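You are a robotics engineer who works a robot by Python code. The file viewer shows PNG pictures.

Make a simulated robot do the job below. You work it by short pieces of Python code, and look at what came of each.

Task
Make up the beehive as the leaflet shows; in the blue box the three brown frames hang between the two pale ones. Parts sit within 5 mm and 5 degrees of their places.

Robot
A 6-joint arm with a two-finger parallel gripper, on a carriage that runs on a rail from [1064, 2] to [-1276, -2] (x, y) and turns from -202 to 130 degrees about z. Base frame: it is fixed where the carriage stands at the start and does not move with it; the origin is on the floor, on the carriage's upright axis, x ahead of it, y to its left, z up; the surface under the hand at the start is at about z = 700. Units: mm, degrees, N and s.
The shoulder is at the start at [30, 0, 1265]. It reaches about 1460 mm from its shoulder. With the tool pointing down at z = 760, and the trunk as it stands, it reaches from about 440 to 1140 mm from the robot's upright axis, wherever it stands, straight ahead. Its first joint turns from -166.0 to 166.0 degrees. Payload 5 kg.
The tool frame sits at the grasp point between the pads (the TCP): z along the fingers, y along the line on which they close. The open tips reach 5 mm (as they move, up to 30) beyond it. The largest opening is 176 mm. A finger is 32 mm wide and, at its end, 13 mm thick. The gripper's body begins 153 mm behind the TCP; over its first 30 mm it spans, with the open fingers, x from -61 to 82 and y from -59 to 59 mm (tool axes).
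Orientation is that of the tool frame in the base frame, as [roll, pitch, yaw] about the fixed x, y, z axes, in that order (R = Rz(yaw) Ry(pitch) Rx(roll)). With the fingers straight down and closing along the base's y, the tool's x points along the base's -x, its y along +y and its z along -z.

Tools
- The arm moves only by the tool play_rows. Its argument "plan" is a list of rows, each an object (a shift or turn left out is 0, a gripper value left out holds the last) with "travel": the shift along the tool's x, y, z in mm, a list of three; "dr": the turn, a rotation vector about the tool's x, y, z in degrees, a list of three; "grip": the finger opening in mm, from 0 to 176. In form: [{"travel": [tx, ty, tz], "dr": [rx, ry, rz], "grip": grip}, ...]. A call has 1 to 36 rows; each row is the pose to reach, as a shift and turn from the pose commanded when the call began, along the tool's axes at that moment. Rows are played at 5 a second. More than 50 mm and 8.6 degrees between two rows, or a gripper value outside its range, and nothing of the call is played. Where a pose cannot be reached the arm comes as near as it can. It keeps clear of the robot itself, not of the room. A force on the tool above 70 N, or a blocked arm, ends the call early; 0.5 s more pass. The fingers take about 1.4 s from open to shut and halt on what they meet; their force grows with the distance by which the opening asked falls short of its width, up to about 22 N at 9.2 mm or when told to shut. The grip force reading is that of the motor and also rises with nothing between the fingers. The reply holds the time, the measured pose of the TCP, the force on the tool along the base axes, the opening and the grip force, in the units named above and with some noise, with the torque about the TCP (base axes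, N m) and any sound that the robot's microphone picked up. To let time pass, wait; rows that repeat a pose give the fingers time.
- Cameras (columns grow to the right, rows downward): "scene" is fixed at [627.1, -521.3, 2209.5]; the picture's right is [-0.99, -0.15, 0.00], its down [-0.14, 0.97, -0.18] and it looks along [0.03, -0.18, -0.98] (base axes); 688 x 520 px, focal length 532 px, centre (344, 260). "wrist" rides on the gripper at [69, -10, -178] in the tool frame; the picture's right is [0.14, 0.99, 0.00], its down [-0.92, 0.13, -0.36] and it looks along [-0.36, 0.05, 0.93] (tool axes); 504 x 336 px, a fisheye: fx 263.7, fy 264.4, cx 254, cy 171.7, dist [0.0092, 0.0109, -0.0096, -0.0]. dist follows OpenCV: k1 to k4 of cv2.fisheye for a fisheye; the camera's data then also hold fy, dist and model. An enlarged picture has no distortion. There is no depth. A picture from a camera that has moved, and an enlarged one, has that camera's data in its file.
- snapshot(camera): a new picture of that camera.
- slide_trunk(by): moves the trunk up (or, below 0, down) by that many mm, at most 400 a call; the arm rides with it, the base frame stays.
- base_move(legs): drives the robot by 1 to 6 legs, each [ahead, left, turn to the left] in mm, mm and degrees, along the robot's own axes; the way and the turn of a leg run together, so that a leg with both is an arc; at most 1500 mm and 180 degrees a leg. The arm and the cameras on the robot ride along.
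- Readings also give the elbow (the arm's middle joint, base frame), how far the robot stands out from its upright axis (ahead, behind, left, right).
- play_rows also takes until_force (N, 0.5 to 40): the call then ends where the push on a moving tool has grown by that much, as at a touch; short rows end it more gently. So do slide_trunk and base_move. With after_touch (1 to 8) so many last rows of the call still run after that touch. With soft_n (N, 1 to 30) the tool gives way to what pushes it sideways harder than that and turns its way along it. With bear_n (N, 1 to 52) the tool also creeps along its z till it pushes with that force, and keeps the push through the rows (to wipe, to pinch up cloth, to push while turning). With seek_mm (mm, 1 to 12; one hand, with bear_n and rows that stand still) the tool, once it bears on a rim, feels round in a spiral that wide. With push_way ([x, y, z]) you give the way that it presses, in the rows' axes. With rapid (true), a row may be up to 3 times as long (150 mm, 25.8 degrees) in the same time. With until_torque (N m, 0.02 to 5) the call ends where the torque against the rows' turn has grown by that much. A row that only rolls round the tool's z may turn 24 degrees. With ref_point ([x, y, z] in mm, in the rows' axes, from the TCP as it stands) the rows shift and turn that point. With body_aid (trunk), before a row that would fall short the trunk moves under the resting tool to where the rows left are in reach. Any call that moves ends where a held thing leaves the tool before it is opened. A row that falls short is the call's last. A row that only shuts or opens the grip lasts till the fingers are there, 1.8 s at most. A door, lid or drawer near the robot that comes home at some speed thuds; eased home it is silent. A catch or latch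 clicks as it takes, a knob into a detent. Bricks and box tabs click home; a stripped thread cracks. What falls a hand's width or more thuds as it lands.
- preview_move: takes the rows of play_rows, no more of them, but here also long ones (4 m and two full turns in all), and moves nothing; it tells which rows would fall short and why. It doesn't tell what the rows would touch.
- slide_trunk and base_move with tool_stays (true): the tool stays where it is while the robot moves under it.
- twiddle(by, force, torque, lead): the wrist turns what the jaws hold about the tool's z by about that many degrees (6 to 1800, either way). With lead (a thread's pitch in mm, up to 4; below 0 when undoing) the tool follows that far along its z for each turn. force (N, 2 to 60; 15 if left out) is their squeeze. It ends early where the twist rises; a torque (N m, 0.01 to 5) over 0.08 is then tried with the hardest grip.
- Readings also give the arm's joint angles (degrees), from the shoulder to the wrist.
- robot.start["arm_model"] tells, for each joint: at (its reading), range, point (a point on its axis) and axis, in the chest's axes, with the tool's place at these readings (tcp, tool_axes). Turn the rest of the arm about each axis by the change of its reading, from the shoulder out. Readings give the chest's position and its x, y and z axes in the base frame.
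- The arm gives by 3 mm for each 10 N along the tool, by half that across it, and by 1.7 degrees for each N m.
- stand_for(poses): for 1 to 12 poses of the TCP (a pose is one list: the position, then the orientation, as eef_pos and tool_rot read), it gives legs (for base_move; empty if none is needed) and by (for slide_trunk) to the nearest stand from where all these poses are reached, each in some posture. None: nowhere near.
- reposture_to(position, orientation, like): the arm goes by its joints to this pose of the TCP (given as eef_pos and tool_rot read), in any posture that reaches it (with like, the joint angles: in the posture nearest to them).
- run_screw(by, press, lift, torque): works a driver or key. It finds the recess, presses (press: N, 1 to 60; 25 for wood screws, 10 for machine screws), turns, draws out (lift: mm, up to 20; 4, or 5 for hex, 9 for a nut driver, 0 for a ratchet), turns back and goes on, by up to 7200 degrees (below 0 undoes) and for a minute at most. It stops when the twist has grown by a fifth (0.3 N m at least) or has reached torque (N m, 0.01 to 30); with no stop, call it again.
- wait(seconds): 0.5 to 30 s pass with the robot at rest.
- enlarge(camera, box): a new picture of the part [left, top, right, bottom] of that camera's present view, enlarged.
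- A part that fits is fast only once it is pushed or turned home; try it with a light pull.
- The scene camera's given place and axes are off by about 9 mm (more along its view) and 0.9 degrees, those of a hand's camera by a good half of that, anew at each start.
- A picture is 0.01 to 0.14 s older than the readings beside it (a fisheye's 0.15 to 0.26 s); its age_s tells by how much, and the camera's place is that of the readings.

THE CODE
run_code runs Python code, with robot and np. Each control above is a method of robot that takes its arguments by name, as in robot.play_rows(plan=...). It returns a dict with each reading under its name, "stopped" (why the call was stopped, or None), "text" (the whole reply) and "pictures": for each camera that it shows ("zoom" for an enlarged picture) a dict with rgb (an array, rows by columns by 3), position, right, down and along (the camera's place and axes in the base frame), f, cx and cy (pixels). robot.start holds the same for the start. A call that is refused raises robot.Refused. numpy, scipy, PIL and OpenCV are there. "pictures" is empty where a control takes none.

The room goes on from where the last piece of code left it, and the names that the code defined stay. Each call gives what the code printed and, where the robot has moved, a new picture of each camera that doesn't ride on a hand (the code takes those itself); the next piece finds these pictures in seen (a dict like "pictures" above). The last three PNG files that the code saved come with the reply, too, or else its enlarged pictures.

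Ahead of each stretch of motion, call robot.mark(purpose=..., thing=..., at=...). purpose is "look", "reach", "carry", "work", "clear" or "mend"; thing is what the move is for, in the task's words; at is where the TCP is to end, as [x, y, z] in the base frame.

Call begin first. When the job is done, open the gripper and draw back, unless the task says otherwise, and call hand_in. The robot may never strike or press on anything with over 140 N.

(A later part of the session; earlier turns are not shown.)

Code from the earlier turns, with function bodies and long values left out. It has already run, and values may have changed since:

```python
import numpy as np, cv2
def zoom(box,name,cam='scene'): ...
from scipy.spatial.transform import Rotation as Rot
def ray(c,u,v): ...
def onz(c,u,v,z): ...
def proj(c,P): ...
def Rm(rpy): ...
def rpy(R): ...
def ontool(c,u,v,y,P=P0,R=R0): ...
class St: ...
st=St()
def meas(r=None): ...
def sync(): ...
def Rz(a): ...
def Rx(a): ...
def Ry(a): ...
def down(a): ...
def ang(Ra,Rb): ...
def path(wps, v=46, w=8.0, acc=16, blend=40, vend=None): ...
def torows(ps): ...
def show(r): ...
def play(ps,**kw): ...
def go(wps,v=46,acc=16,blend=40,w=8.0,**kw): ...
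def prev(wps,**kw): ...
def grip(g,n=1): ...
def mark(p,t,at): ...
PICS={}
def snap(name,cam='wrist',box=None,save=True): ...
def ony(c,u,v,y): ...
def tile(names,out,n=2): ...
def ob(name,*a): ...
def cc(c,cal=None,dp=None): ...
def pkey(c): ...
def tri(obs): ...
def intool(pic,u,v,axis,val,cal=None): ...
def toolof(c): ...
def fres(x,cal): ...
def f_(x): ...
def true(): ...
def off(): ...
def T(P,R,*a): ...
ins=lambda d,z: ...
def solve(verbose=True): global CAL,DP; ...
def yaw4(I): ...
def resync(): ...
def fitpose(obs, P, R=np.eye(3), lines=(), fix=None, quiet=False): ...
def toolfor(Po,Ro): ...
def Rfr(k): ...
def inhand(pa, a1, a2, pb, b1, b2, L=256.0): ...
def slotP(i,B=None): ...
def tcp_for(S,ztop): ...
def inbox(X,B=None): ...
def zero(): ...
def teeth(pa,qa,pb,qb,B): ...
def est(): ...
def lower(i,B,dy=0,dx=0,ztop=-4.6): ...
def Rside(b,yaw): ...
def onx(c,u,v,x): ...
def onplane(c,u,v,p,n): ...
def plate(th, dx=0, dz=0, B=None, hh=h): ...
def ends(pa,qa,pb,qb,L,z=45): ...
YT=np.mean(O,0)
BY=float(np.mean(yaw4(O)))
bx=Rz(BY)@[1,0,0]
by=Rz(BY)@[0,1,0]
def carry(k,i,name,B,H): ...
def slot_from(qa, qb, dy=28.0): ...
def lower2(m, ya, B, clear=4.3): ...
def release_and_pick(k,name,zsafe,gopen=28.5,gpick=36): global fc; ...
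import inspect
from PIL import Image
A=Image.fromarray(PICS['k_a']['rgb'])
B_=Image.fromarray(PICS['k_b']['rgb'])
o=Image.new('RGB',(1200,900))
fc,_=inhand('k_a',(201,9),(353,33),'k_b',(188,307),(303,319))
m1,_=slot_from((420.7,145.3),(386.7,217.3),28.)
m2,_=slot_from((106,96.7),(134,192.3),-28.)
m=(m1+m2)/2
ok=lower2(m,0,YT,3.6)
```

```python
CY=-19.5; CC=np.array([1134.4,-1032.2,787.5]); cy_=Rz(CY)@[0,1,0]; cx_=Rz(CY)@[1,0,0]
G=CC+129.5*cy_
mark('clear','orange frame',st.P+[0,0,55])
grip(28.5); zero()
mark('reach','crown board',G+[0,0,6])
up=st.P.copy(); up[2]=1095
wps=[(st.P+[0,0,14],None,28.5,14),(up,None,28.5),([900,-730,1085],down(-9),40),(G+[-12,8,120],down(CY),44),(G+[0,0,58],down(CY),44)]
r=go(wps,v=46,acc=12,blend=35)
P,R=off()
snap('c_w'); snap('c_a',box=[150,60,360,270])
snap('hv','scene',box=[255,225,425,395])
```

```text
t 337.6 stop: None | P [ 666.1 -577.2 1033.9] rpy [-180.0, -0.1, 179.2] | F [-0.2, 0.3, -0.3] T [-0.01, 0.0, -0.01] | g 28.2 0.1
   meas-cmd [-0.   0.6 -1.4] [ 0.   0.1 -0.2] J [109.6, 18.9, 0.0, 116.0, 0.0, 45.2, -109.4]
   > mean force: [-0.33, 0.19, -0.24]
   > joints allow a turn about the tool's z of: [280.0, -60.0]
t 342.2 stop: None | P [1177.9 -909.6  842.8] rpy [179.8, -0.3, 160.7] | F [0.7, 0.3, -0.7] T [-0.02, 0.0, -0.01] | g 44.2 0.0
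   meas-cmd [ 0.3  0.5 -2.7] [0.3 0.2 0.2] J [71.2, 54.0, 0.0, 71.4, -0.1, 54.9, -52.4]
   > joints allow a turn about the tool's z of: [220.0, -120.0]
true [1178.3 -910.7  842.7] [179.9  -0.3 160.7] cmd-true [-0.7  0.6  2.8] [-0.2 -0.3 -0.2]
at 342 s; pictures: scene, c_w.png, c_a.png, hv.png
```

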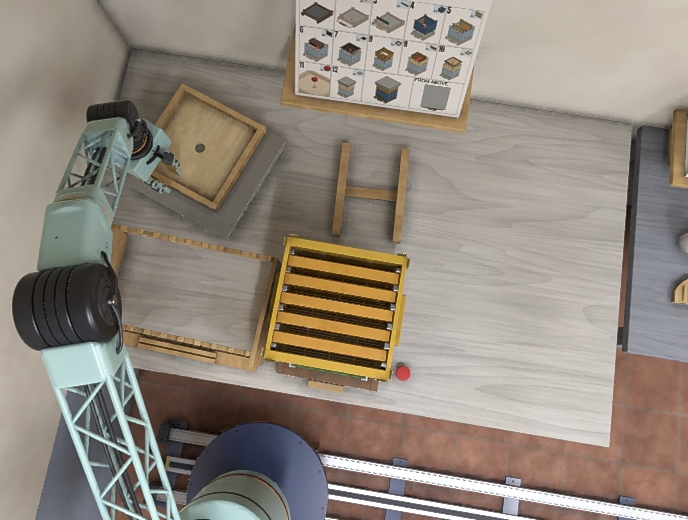

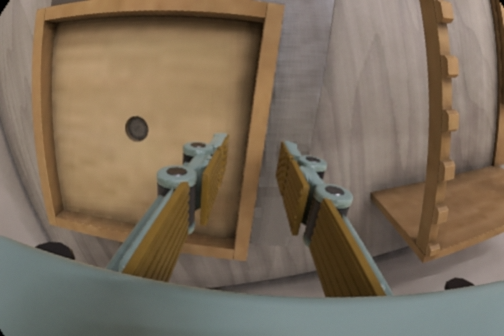

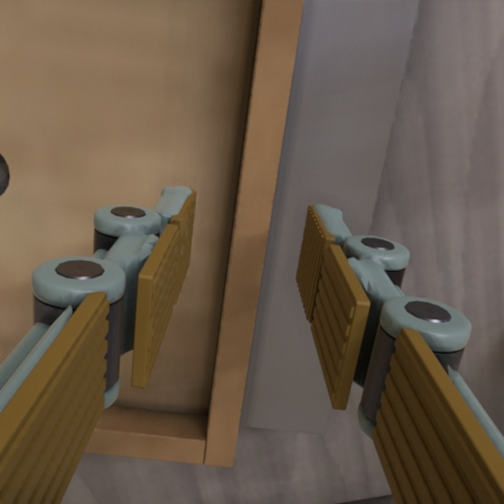

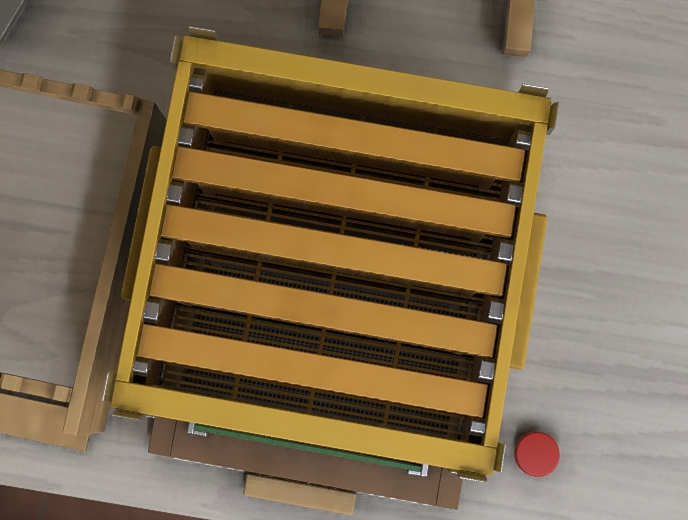

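```python
snap('c1',box=[240,0,310,60],save=False); snap('c2',box=[210,220,270,280],save=False); snap('c3',box=[15,0,85,60],save=False); snap('c4',box=[30,185,90,245],save=False); snap('c5',box=[110,100,165,155],save=False);snap('c6',box=[300,0,370,60],save=False)
tile(['c1','c2','c3','c4','c5','c6'],'a.png',3)
print([PICS[n]['rgb'].shape for n in ['c1','c2','c3','c4','c5','c6']])
```

```text
[(504, 504, 3), (504, 504, 3), (504, 504, 3), (504, 504, 3), (504, 504, 3), (504, 504, 3)]
at 342 s; pictures: a.png
```

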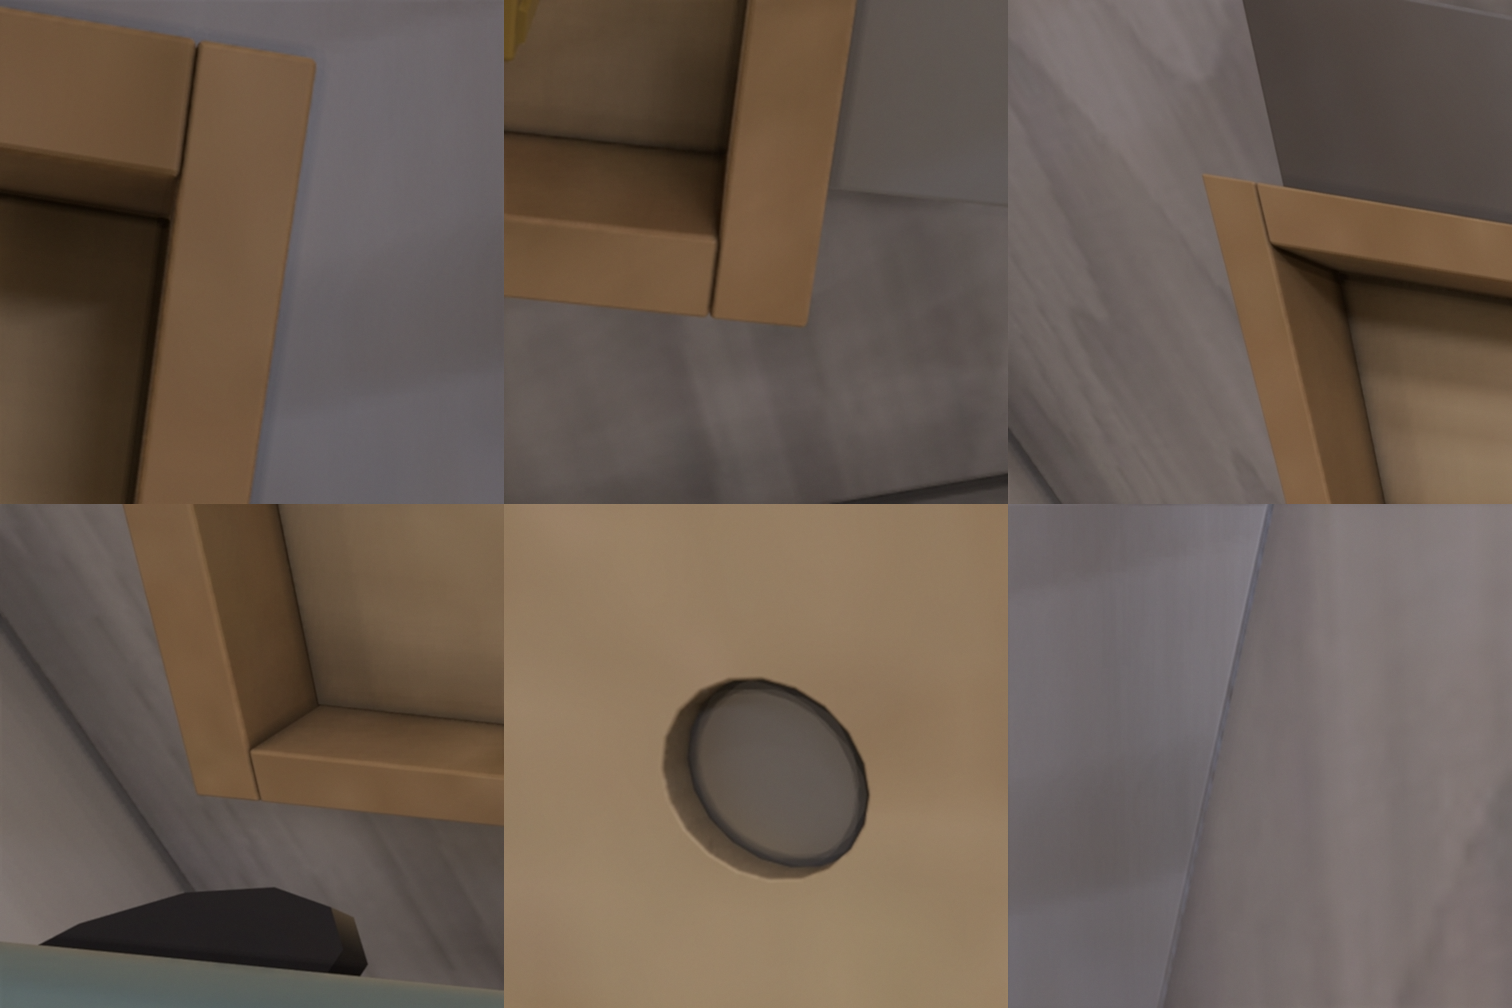

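```python
h=140
obs=[('c1',316,60,(-h,h,0)),('c2',807-504,326,(h,h,0)),('c3',1203-1008,174,(-h,-h,0)),('c4',197,794-504,(h,-h,0))]
Pc,Rc=fitpose(obs,CC,Rz(CY))
def loc(p,u,v,z):
    c=cc(p); X=onplane(c,u,v,Pc+Rc@[0,0,z],Rc[:,2]) ; return Rc.T@(X-Pc)
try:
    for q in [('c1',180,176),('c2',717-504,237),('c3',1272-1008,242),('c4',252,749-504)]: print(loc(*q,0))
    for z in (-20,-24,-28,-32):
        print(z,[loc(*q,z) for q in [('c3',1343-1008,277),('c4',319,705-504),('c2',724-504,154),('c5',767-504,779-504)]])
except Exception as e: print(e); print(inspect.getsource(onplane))
```

```text
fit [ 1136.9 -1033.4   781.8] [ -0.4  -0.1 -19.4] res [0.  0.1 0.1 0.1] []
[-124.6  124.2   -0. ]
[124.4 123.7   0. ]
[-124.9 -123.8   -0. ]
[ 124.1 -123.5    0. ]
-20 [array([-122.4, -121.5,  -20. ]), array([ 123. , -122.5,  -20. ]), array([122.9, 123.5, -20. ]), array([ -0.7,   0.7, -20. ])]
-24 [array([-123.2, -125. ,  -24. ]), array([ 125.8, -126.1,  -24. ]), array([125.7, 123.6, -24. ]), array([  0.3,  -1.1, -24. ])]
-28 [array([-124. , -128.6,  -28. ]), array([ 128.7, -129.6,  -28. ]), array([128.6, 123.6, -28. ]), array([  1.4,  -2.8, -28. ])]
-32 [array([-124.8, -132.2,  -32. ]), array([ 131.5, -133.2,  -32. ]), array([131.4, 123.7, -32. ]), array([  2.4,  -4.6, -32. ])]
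at 342 s; pictures: none, as the robot has not moved
```

```python
CY=-19.45; G=Pc+Rc@[0,132,0]; G[2]=782.5
mark('reach','crown board',G+[0,0,7])
r=go([(G+[-0.5,0,32],down(CY),32,16),(G+[-0.5,0,14],down(CY),28,8),(G+[-0.5,0,3],down(CY),28,2.0)],v=16,blend=3,until_force=4)
P,R=off()
snap('c_a',box=[170,100,340,230])
```

```text
t 345.2 stop: stopped in row 7: the force on the tool changed by as much as was asked; the commanded pose now lies on the row's line, as far along as the tool got | P [1180.8 -907.9  792.6] rpy [-179.8, -0.1, 160.7] | F [-0.9, -1.3, 0.4] T [-0.02, 0.01, -0.02] | g 28.0 0.1
   meas-cmd [  3.2   2.2 -52.9] [-0.2  0.2  0.2] J [71.0, 56.4, 0.0, 72.9, -0.2, 50.7, -52.1]
   > joints allow a turn about the tool's z of: [220.0, -120.0]
   > stopped in row 7: the force on the tool changed by as much as was asked; the commanded pose now lies on the row's line, as far along as the tool got
true [1180.  -908.9  792.8] [-179.8   -0.1  160.6] cmd-true [ 0.8  1.  -0.2] [0.  0.  0.1]
at 345 s; pictures: scene, c_a.png
```

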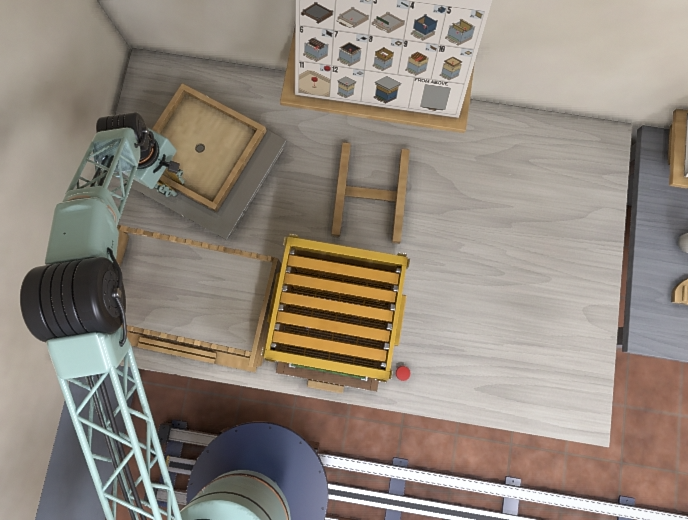

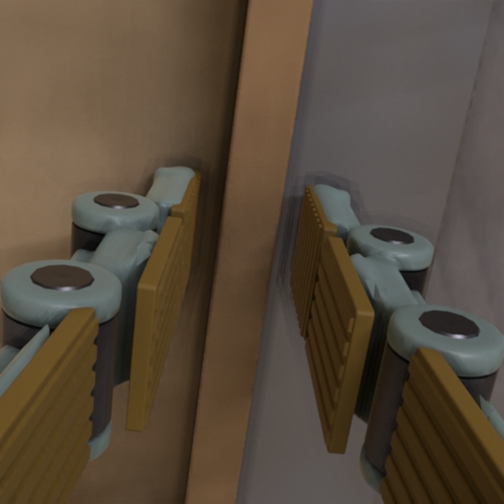

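```python
grip(0); zero()
p0=st.P.copy()
snap('c3',box=[5,0,75,60],save=False); snap('c5',box=[85,100,145,160],save=False)
mark('carry','crown board',[666,-492,1050])
r=go([(p0+[0,0,10],None,0,5),(p0+[0,0,35],None,0)],v=12,acc=4,blend=3)
P,R=off()
snap('c3b',box=[5,0,75,60],save=False); snap('c5b',box=[85,100,145,160],save=False); tile(['c3','c5','c3b','c5b'],'a.png'); snap('c_w')
```

```text
t 345.7 stop: None | P [1180.8 -908.   792.6] rpy [-179.8, -0.1, 160.7] | F [-1.0, -0.2, -0.3] T [0.0, -0.03, 0.02] | g 15.9 21.2
   meas-cmd [ 0.  -0.1  0. ] [0. 0. 0.] J [71.0, 56.4, 0.0, 72.8, -0.2, 50.7, -52.1]
   > mean force: [-0.09, -0.36, -0.16]
   > joints allow a turn about the tool's z of: [220.0, -120.0]
t 347.5 stop: None | P [1180.5 -909.2  827.1] rpy [179.7, 0.1, 160.6] | F [0.2, -0.5, -4.3] T [0.46, -0.17, 0.03] | g 17.7 21.6
   meas-cmd [-0.3 -1.3 -0.5] [ 0.4 -0.3 -0.1] J [71.1, 54.6, 0.0, 72.1, 0.2, 53.4, -52.5]
   > joints allow a turn about the tool's z of: [220.0, -120.0]
true [1181.7 -908.3  827.3] [179.8   0.  160.7] cmd-true [-0.9  0.4  0.3] [-0.3  0.2 -0. ]
at 347 s; pictures: scene, a.png, c_w.png
```

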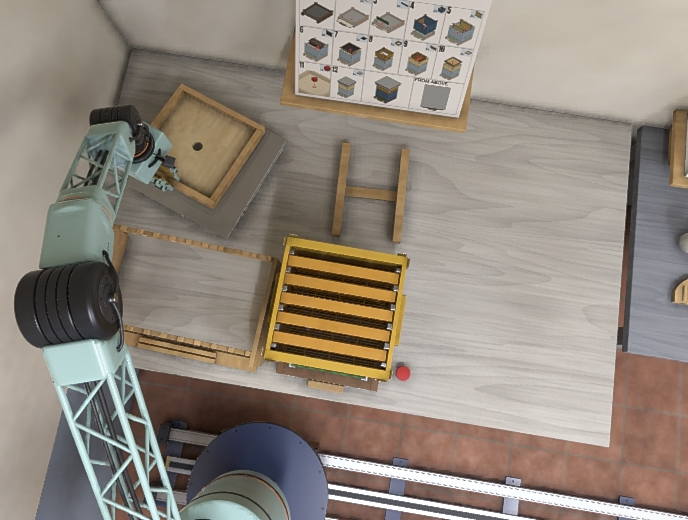

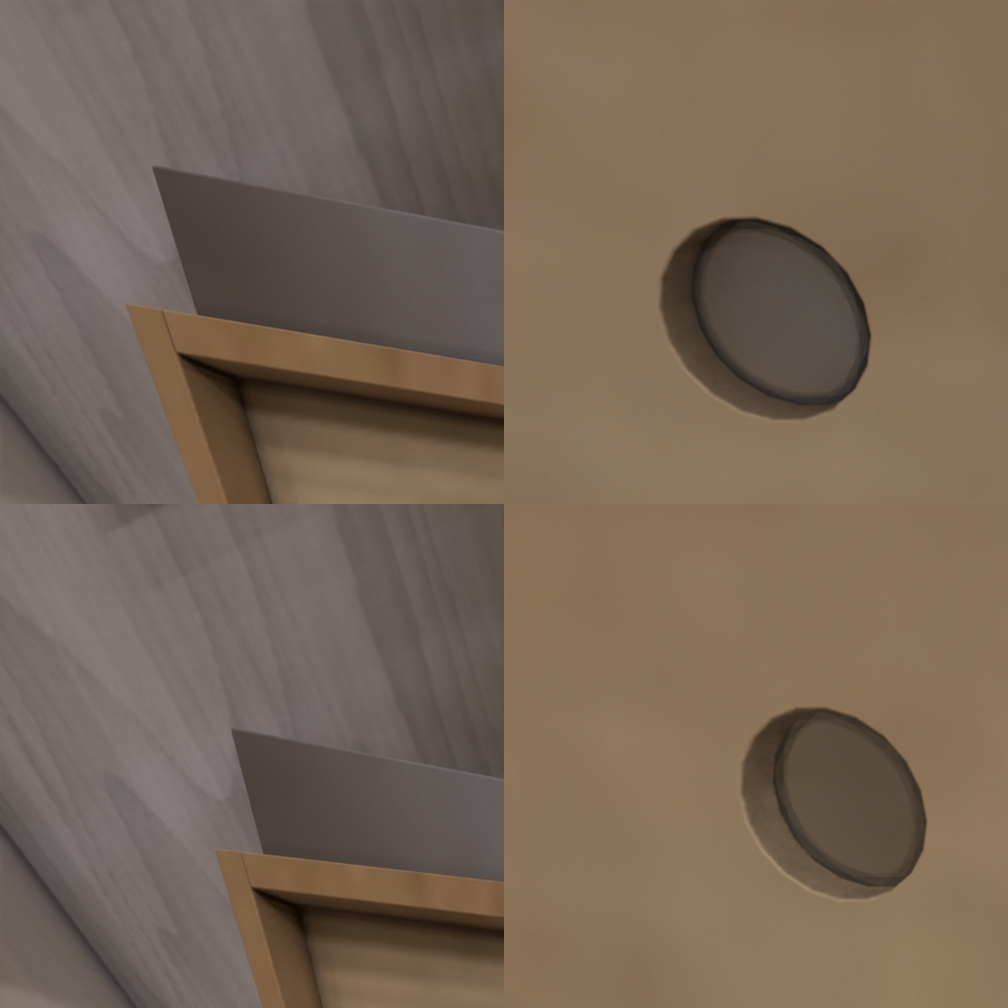

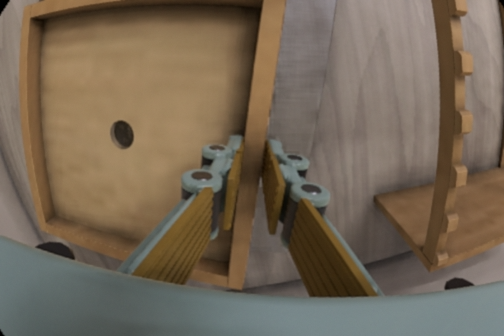

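```python
snap('c1',box=[240,0,310,60],save=False); snap('c2',box=[210,250,270,310],save=False); snap('c4',box=[15,200,75,260],save=False)
tile(['c1','c2','c3b','c4'],'a.png')
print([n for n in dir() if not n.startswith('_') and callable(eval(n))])
```

```text
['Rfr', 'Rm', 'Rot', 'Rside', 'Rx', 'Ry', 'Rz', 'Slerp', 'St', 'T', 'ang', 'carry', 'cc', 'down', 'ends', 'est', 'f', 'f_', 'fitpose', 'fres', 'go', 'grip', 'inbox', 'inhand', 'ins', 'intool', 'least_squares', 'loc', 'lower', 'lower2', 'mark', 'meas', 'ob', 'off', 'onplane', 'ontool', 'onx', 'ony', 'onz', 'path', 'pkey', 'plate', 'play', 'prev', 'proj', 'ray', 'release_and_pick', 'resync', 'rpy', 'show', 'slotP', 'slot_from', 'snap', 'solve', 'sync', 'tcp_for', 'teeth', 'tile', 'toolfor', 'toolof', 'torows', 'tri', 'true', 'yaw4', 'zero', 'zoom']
at 347 s; pictures: a.png
```

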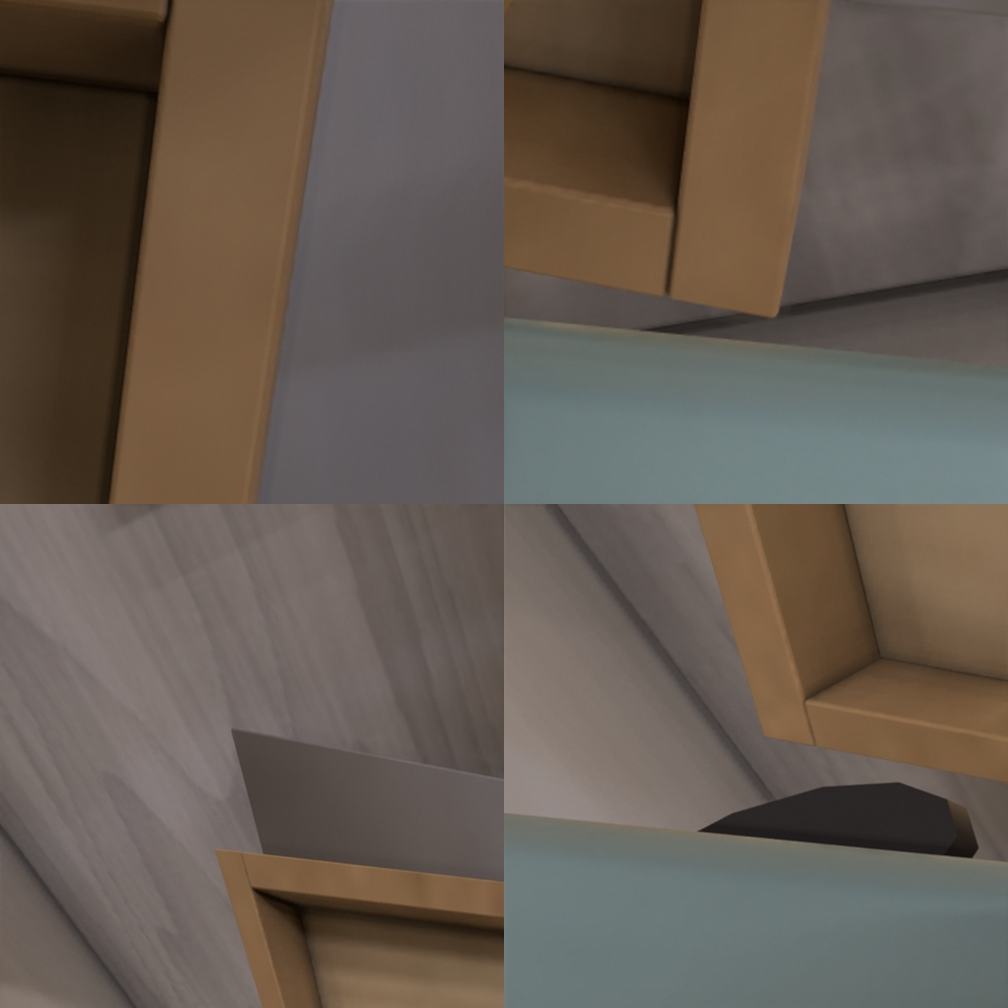

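```python
h=139; hi=h-15.9
obs=[('c1',165,25,(-hi,hi,0)),('c2',777-504,318,(h,h,0)),('c2',674-504,208,(hi,hi,0)),('c3b',216,850-504,(-h,-h,0)),('c4',765-504,736-504,(h,-h,0)),('c4',806-504,700-504,(hi,-hi,0))]
P1,R1=fitpose(obs,CC,Rz(CY))
for s in [(-h,h),(h,h),(-h,-h),(h,-h)]: print(s,P1+R1@[*s,0])
print(Rot.from_matrix(Rz(CY).T@R1).as_rotvec(degrees=True))
print(st.r['force'] if 'force' in st.r else st.r.keys())
```

```text
fit [ 1137.7 -1032.5   803.4] [  6.4  -0.2 -19.2] res [0.3 0.1 0.3 0.2 0.3 0.3] []
(-139, 139) [1051.7 -856.4  818.4]
(139, 139) [1314.3 -947.6  819.5]
(-139, -139) [  961.1 -1117.4   787.4]
(139, -139) [ 1223.7 -1208.6   788.4]
[ 6.4 -0.2  0.3]
dict_keys(['stopped', 'text', 'time', 'eef_pos', 'tool_rot', 'wrist_force', 'ft_torque', 'grip_width', 'grasp_force', 'joint angles', 'elbow', "joints allow a turn about the tool's z of", 'trunk travel left (down, up)', 'robot x, y, heading', 'stands out', 'chest position', 'chest axes', 'pictures'])
at 347 s; pictures: none, as the robot has not moved
```

```python
r=robot.wait(seconds=2.0); print(r['text'])
snap('c3c',box=[5,0,75,60],save=False); tile(['c3b','c3c'],'a.png')
```

```text
time: 349.5
eef_pos: [1180.6, -908.9, 827.3]
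tool_rot: [179.7, 0.1, 160.6]
wrist_force: [0.5, 0.3, -3.7]
mean force: [-0.21, -0.03, -4.09]
ft_torque: [0.46, -0.13, -0.03]
grip_width: 17.7
grasp_force: 21.9
joint angles: [71.1, 54.6, 0.0, 72.1, 0.1, 53.5, -52.4]
elbow: [1049.9, -527.6, 1405.2]
trunk travel left (down, up): [-34.0, 316.0]
robot x, y, heading: [848.9, -2.2, -0.3]
stands out: [448.0, 2355.0, 338.0, 976.0]
chest position: [848.2, -0.1, 1066.9]
chest axes: [[1.0, -0.0087, -0.0001], [0.0087, 1.0, 0.0002], [0.0001, -0.0002, 1.0]]
at 349 s; pictures: scene, a.png
```

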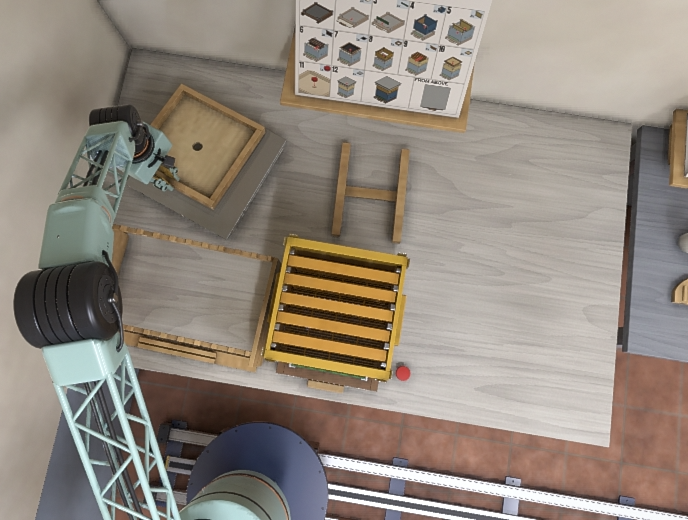

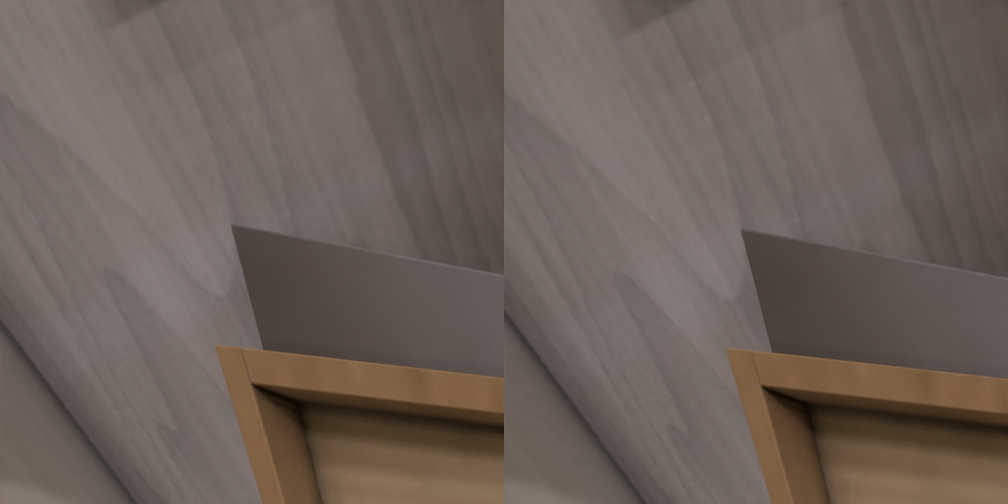

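```python
p1=st.P.copy(); ax=Rz(CY)@[1,0,0]
def tiltR(a,yaw): return Rz(yaw)@Rx(-a)@Rz(-yaw)@down(yaw)
r=go([(p1+[0,0,3],tiltR(3,CY),0)],v=6,acc=3,w=0.8)
P,R=off()
snap('c3c',box=[5,0,75,60],save=False);snap('c1',box=[240,0,310,60],save=False); snap('c2',box=[210,250,270,310],save=False); snap('c4',box=[15,200,75,260],save=False)
tile(['c1','c2','c3c','c4'],'a.png')
```

```text
t 355.7 stop: None | P [1180.7 -910.2  831.1] rpy [-177.4, 0.1, 160.8] | F [0.1, 0.2, -3.3] T [0.46, -0.07, 0.01] | g 18.9 21.6
   meas-cmd [-0.1 -2.3  0.5] [ 0.3 -0.2  0.2] J [70.6, 53.4, 0.0, 74.7, -1.9, 49.8, -50.6]
   > joints allow a turn about the tool's z of: [220.0, -120.0]
true [1180.8 -908.5  830.4] [-177.4    0.2  160.7] cmd-true [0.  0.6 0.2] [-0.3  0.3 -0.1]
at 356 s; pictures: scene, a.png
```

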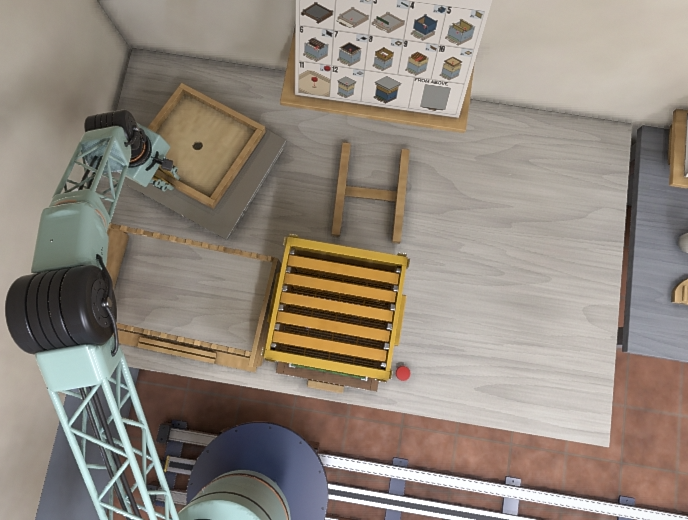

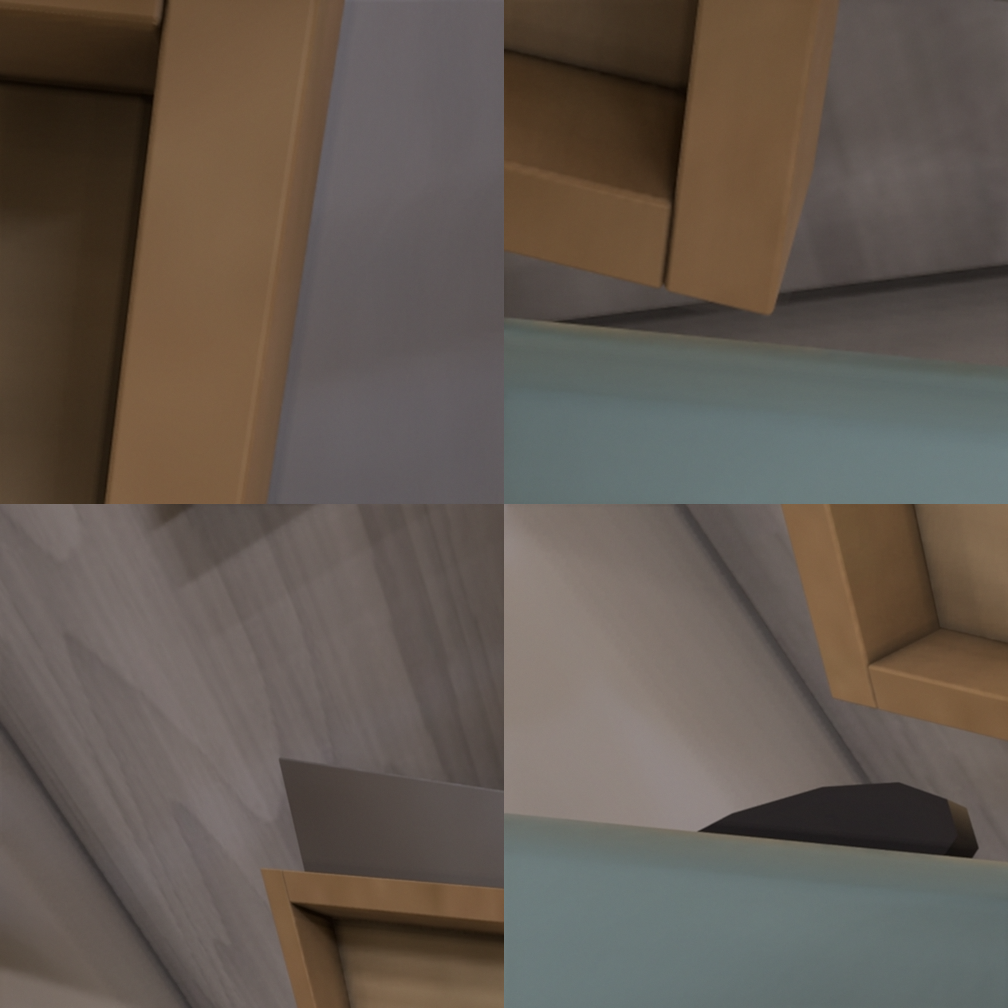

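```python
obs=[('c1',160,27,(-hi,hi,0)),('c2',770-504,316,(h,h,0)),('c2',671-504,201,(hi,hi,0)),('c3c',262,870-504,(-h,-h,0)),('c4',833-504,697-504,(h,-h,0)),('c4',868-504,665-504,(hi,-hi,0))]
P1,R1=fitpose(obs,CC,Rz(CY))
for s in [(-h,h),(h,h),(-h,-h),(h,-h)]: print(s,P1+R1@[*s,0])
Pt,Rt=toolof(PICS['c2']); print(Pt,rpy(Rt),'tcp in board',R1.T@(Pt-P1),'pinch',R1.T@(Pt+18*Rt[:,2]-P1))
for j in robot.start['arm_model']['joints'] if 'joints' in robot.start['arm_model'] else robot.start['arm_model'].items(): print(j)
```

```text
fit [ 1136.3 -1033.5   803.3] [  7.5  -0.4 -19.2] res [0.5 0.1 0.1 0.4 0.4 0.2] []
(-139, 139) [1050.3 -857.5  820.4]
(139, 139) [1312.8 -949.1  822.6]
(-139, -139) [  959.8 -1117.9   784.1]
(139, -139) [ 1222.3 -1209.4   786.2]
[1180.8 -908.5  830.4] [-177.4    0.2  160.7] tcp in board [  1.  135.1   9.5] pinch [  1.  131.9  -8.3]
('at', [85.07, 34.26, 0.0, 118.99, -0.01, 26.74, -85.07])
('range', [[-164.0, 164.0], [-84.0, 118.0], [0.0, 0.0], [2.0, 147.0], [-164.0, 164.0], [-115.0, 115.0], [-172.0, 172.0]])
('point', [[30.0, 0.0, -178.0], [30.0, 0.0, 0.0], [39.4, -109.3, 161.1], [64.6, -401.4, 511.6], [73.9, -508.9, 397.4], [86.2, -652.4, 111.7], [86.2, -652.4, 41.7]])
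('axis', [[0.0, 0.0, -1.0], [0.9963, 0.0859, 0.0], [0.0, 0.0, 0.0], [0.9963, 0.0859, 0.0], [0.0387, -0.4484, -0.893], [0.9963, 0.0861, -0.0001], [-0.0001, -0.0001, -1.0]])
('slides', [False, False, False, False, False, False, False])
('tcp', [86.2, -652.4, -221.3])
('tool_axes', [[-1.0, -0.0001, 0.0001], [-0.0001, 1.0, -0.0001], [-0.0001, -0.0001, -1.0]])
at 356 s; pictures: none, as the robot has not moved
```

```python
PB=np.array([1.0,131.7,-8.7]); FE=np.array([0,-139,-30.])
def crown_tool(E,yaw,th,phi,PB_=None):
    # E: middle of the far bottom edge
    Rb=Rz(yaw)@Rx(th); C=np.array(E,float)+Rb@((PB if PB_ is None else PB_)-FE)
    R=Rz(yaw)@Rx(th-phi)@Rz(-yaw)@down(yaw); return C-18*R[:,2],R
E0=P1+R1@FE; print(E0, crown_tool(E0,-19.3,7.5,10.3)[0], st.P)
cy_=Rz(-19.3)@[0,1,0]
wps=[]
for th,s,dz,phi in [(14,12,0,9),(22,45,0,8.5),(31,105,0,8.5),(40,170,1,8.5),(45,205,12,8.5),(47.5,222,32,8.5)]:
    P_,R_=crown_tool(E0+s*cy_+[0,0,dz],-19.3,th,phi); wps.append((P_,R_,0)); print(P_)
prev(wps,v=24,acc=5,w=8,blend=15)
print(len(path(wps,v=24,acc=5,w=8,blend=15)))
```

```text
[ 1092.6 -1160.    755.4] [1181.6 -908.9  829.8] [1180.8 -907.9  830.6]
[1182.1 -907.5  859.5]
[1187.3 -892.5  894.1]
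[1199.  -859.1  929.7]
[1210.6 -826.   962.1]
[1216.  -810.5  988.4]
[1218.4 -803.7 1015.4]
every row is in reach
15
at 356 s; pictures: scene
```

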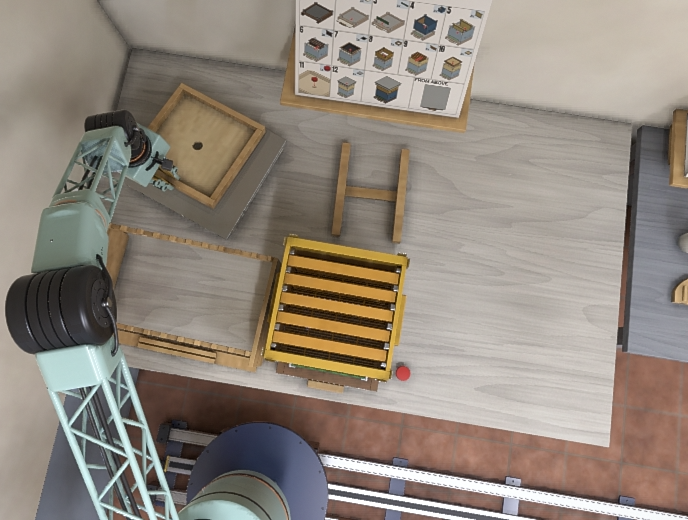

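```python
mark('carry','crown board',[666,-492,1053])
r=go(wps,v=20,acc=5,w=8,blend=15)
P,R=off()
def corners():
    snap('c3c',box=[5,0,75,60],save=False);snap('c1',box=[240,0,310,60],save=False); snap('c2',box=[210,250,270,310],save=False); snap('c4',box=[15,200,75,260],save=False)
    tile(['c1','c2','c3c','c4'],'a.png')
corners(); snap('c_w')
```

```text
t 359.6 stop: None | P [1216.9 -806.6 1015.7] rpy [141.0, 0.3, 160.6] | F [0.0, 0.2, -3.2] T [0.36, -0.06, 0.0] | g 17.9 21.1
   meas-cmd [-1.5 -2.9  0.3] [-0.1 -0.3 -0.1] J [74.5, 58.5, 0.0, 48.3, 21.8, 105.9, -56.1]
   > joints allow a turn about the tool's z of: [220.0, -110.0]
true [1217.2 -805.7 1016.1] [140.8   0.3 160.6] cmd-true [ 1.2  2.  -0.7] [-0.1  0.3  0.1]
at 360 s; pictures: scene, a.png, c_w.png
```

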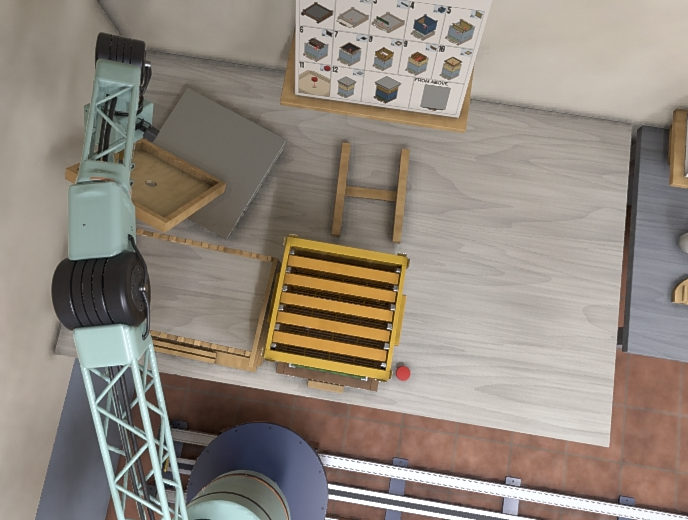

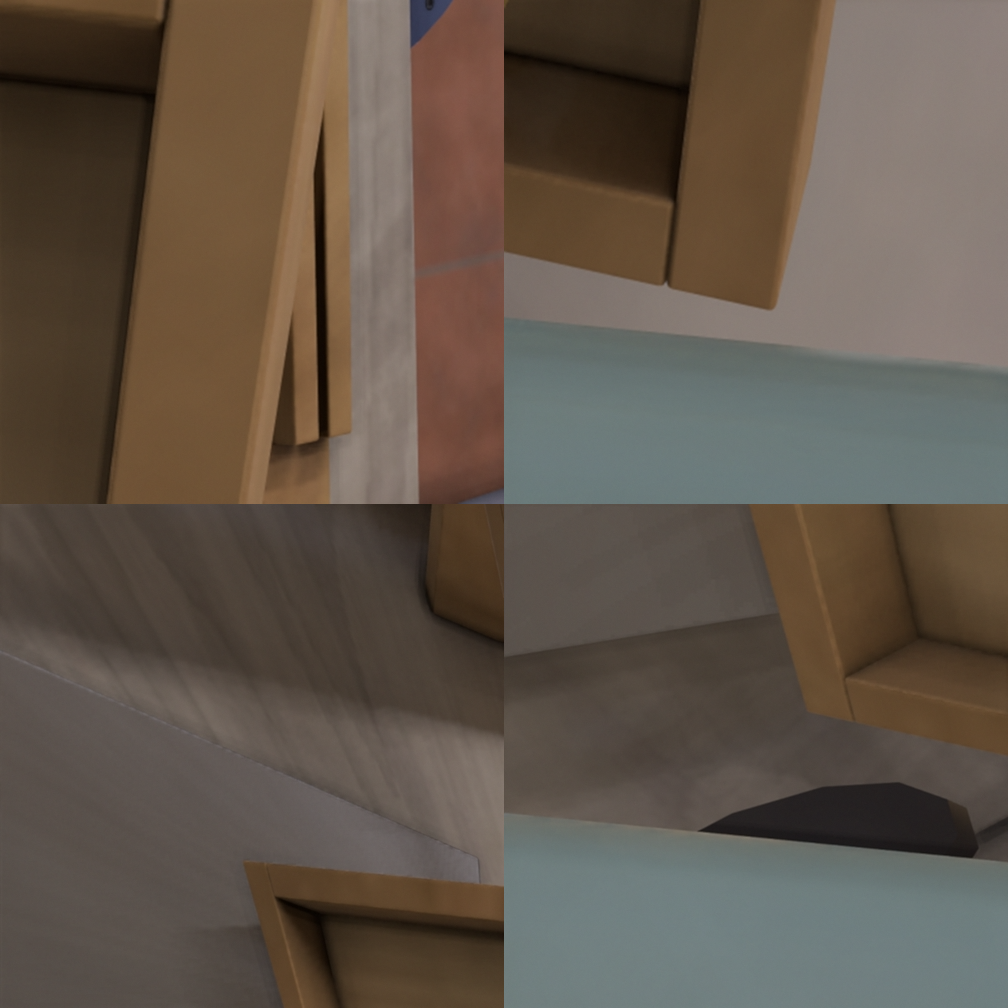

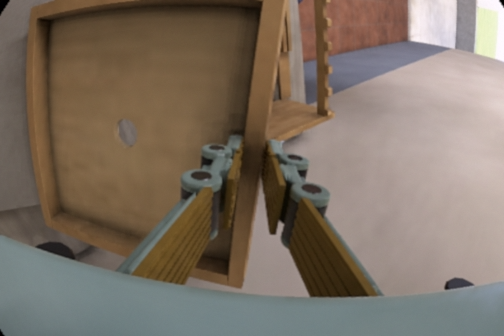

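```python
obs=[('c1',162,26,(-hi,hi,0)),('c2',775-504,310,(h,h,0)),('c2',674-504,201,(hi,hi,0)),('c3c',243,863-504,(-h,-h,0)),('c4',808-504,711-504,(h,-h,0)),('c4',845-504,679-504,(hi,-hi,0))]
P1,R1=fitpose(obs,CC,Rz(CY)@Rx(47))
Pt,Rt=toolof(PICS['c2']); hP=Rt.T@(P1+R1@FE-Pt); hR=Rt.T@R1
print('E',P1+R1@FE,'pinch',R1.T@(Pt+18*Rt[:,2]-P1),'hR',Rot.from_matrix(down(0)@hR).as_rotvec(degrees=True))
```

```text
fit [1189.6 -884.4  910.1] [ 47.6  -0.4 -19.2] res [0.6 0.2 0.2 0.6 0.6 0.3] []
E [1166.8 -952.2  787.2] pinch [  0.9 131.8  -8. ] hR [ 8.4 -0.   0.2]
at 360 s; pictures: none, as the robot has not moved
```

```python
r=robot.slide_trunk(by=280); st.r=r; show(r)
print(r['text'])
st.P=st.P+[0,0,280]
P,R=off()
def crownT(e,dz,th,dx=0,dyaw=0):
    return toolfor(YT+bx*dx+by*(-140+e)+[0,0,dz],Rz(BY+dyaw)@Rx(th))
wps=[(*crownT(0,62,47,dx=170,dyaw=-5),0),(*crownT(22,56,46),0),(*crownT(22,32,45.5),0,14)]
if abs(r['grip_width']-18)<1 and np.linalg.norm(st.P-P)<8:
    prev(wps,v=36,acc=6,blend=25)
    r=go(wps,v=36,acc=6,blend=25); P,R=off(); print('E',inbox(P+R@hP,YT))
    corners(); snap('c_w')
```

```text
t 364.2 stop: None | P [1217.1 -805.1 1295.4] rpy [140.7, 0.1, 160.9] | F [-0.2, -0.6, -4.9] T [0.25, -0.08, 0.03] | g 17.9 21.1
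   meas-cmd [ -1.3  -1.4 280. ] [ 0.2 -0.2  0.2] J [74.5, 58.7, 0.0, 48.0, 21.8, 106.2, -55.9]
time: 364.2
eef_pos: [1217.1, -805.1, 1295.4]
tool_rot: [140.7, 0.1, 160.9]
wrist_force: [-0.2, -0.6, -4.9]
ft_torque: [0.25, -0.08, 0.03]
grip_width: 17.9
grasp_force: 21.1
joint angles: [74.5, 58.7, 0.0, 48.0, 21.8, 106.2, -55.9]
elbow: [1027.5, -557.6, 1646.1]
trunk travel left (down, up): [-314.0, 36.0]
robot x, y, heading: [848.9, -2.2, -0.3]
stands out: [448.0, 2355.0, 338.0, 1064.0]
chest position: [848.8, 2.6, 1346.9]
chest axes: [[1.0, -0.0087, 0.0], [0.0087, 1.0, 0.0001], [0.0, -0.0001, 1.0]]
true [1217.3 -807.2 1296. ] [140.7   0.1 160.7] cmd-true [ 1.1  3.4 -0.6] [-0.3  0.2 -0. ]
every row is in reach
t 369.4 stop: None | P [ 665.8 -579.9 1270.6] rpy [142.6, 0.0, 179.3] | F [0.4, 0.4, -4.3] T [0.37, 0.02, -0.02] | g 17.9 21.5
   meas-cmd [-0.6 -1.5 -0.8] [ 0.3 -0.1  0. ] J [104.8, 38.5, 0.0, 94.9, -8.9, 83.2, -100.7]
   > joints allow a turn about the tool's z of: [270.0, -70.0]
true [ 665.4 -580.1 1271.2] [142.8  -0.1 179.5] cmd-true [1.  1.7 0.3] [-0.1 -0.  -0.2]
E [  -0.5 -119.2   31.3]
at 369 s; pictures: scene, a.png, c_w.png
```

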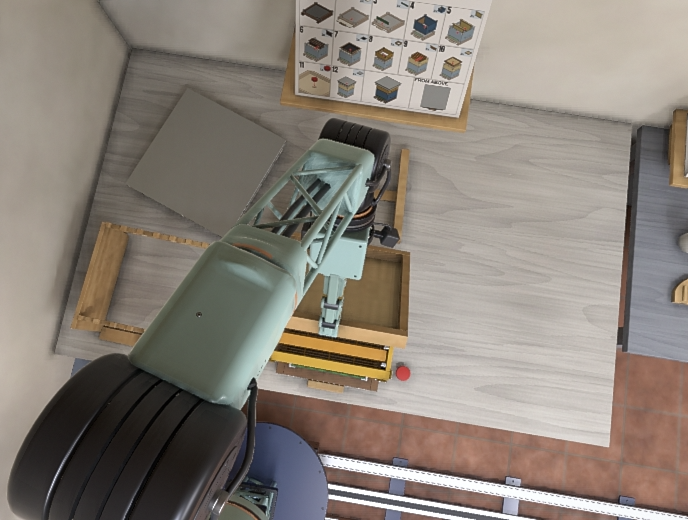

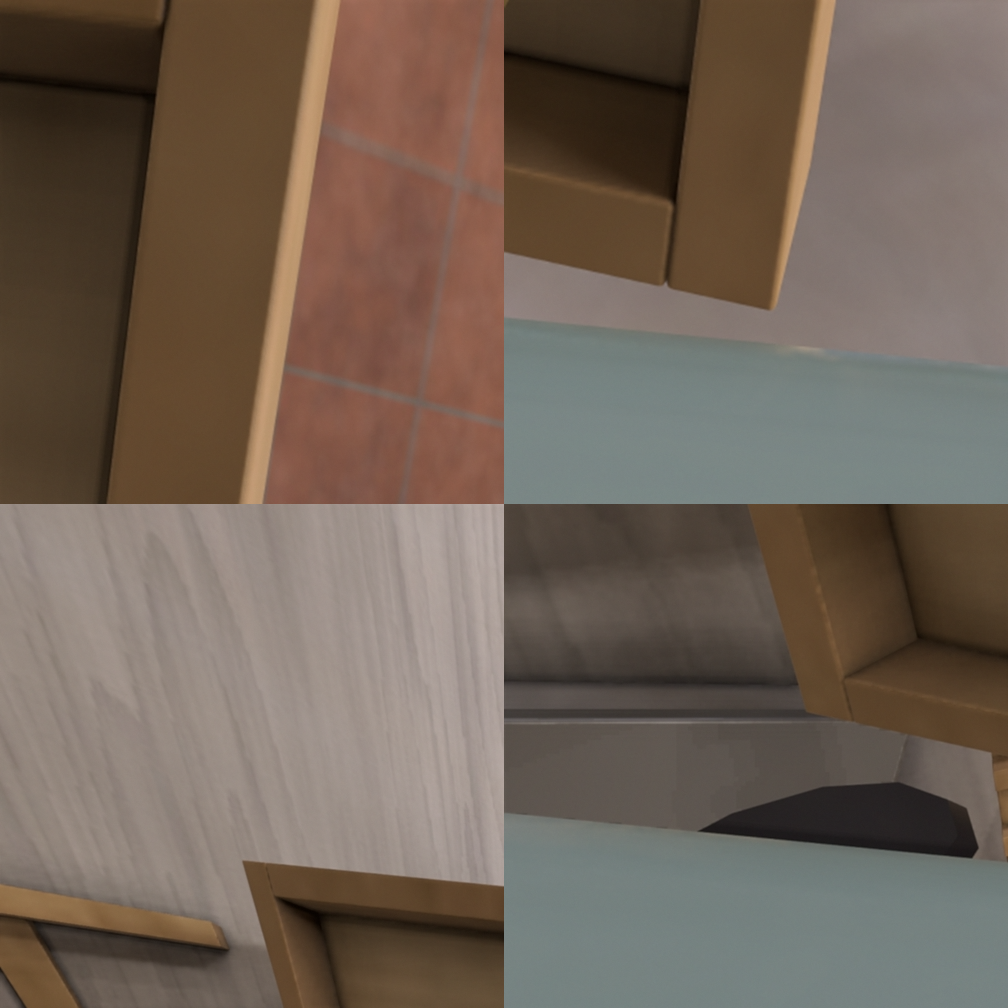

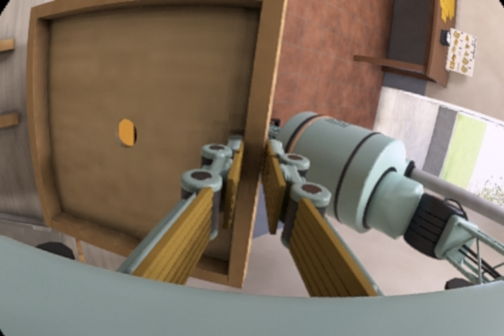

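```python
snap('s1','scene',box=[375,232,435,277],save=False); snap('s2','scene',box=[368,315,428,360],save=False); snap('s3','scene',box=[353,347,413,392],save=False); snap('s4','scene',box=[254,315,314,378],save=False)
Pb=P+R@hP; Rb=R@hR; Pb=Pb-Rb@FE
from PIL import ImageDraw
def overlay(name,segs,col=(0,255,0)):
    im=Image.fromarray(PICS[name]['rgb'].copy()); d=ImageDraw.Draw(im); c=cc(name)
    for X in segs:
        u,v=proj(c,np.array(X))[:2]; d.ellipse([u-3,v-3,u+3,v+3],outline=col)
    PICS[name+'_o']={'rgb':np.array(im)}
pts=[Pb+Rb@[sx*h,sy*h,z] for sx in(-1,1) for sy in(-1,1) for z in (0,-30)]+[YT+bx*sx*140+by*sy*140 for sx in(-1,1) for sy in(-1,1)]
for n in ['s1','s2','s3','s4']: overlay(n,pts)
tile(['s1_o','s2_o','s3_o','s4_o'],'a.png')
```

```text
Traceback (most recent call last):
  File "code135", line 10, in <module>
    for n in ['s1','s2','s3','s4']: overlay(n,pts)
                                    ~~~~~~~^^^^^^^
  File "code135", line 7, in overlay
    u,v=proj(c,np.array(X))[:2]; d.ellipse([u-3,v-3,u+3,v+3],outline=col)
    ^^^
ValueError: not enough values to unpack (expected 2, got 1)
at 369 s; pictures: 790_zoom.png, 791_zoom.png, 792_zoom.png
```

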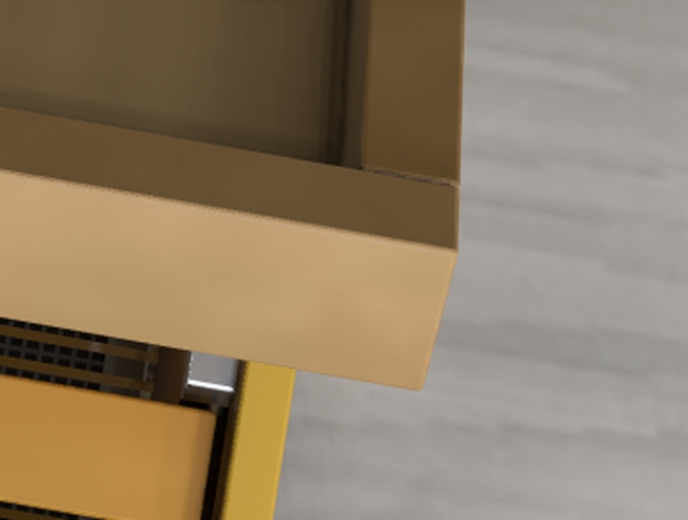

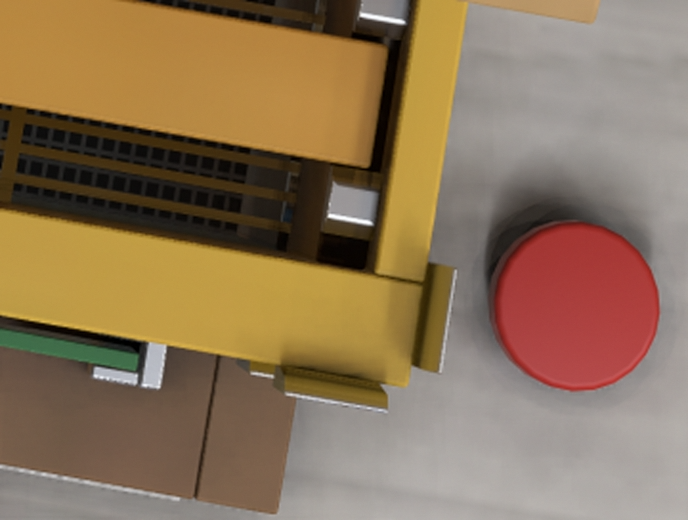

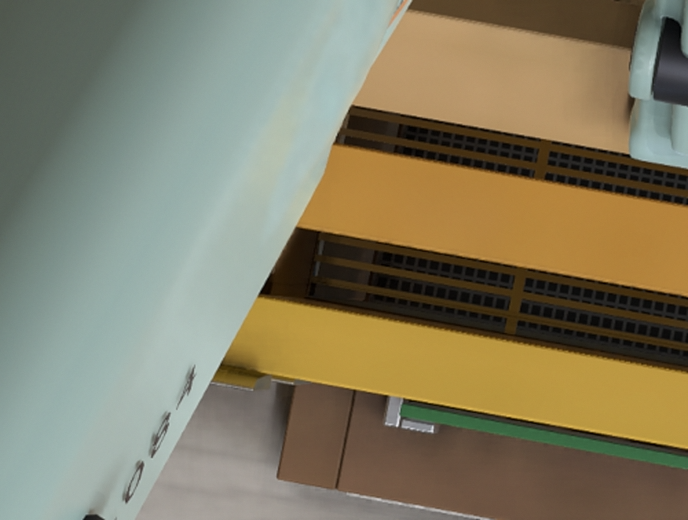

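```python
def overlay(name,segs,col=(0,255,0)):
    im=Image.fromarray(PICS[name]['rgb'].copy()); d=ImageDraw.Draw(im); c=cc(name)
    for X in segs:
        u,v=np.ravel(proj(c,np.array(X)))[:2]; d.ellipse([u-3,v-3,u+3,v+3],outline=col)
    PICS[name+'_o']={'rgb':np.array(im)}
for n in ['s1','s2','s3','s4']: overlay(n,pts)
tile(['s1_o','s2_o','s3_o','s4_o'],'a.png')
```

```text
at 369 s; pictures: a.png
```

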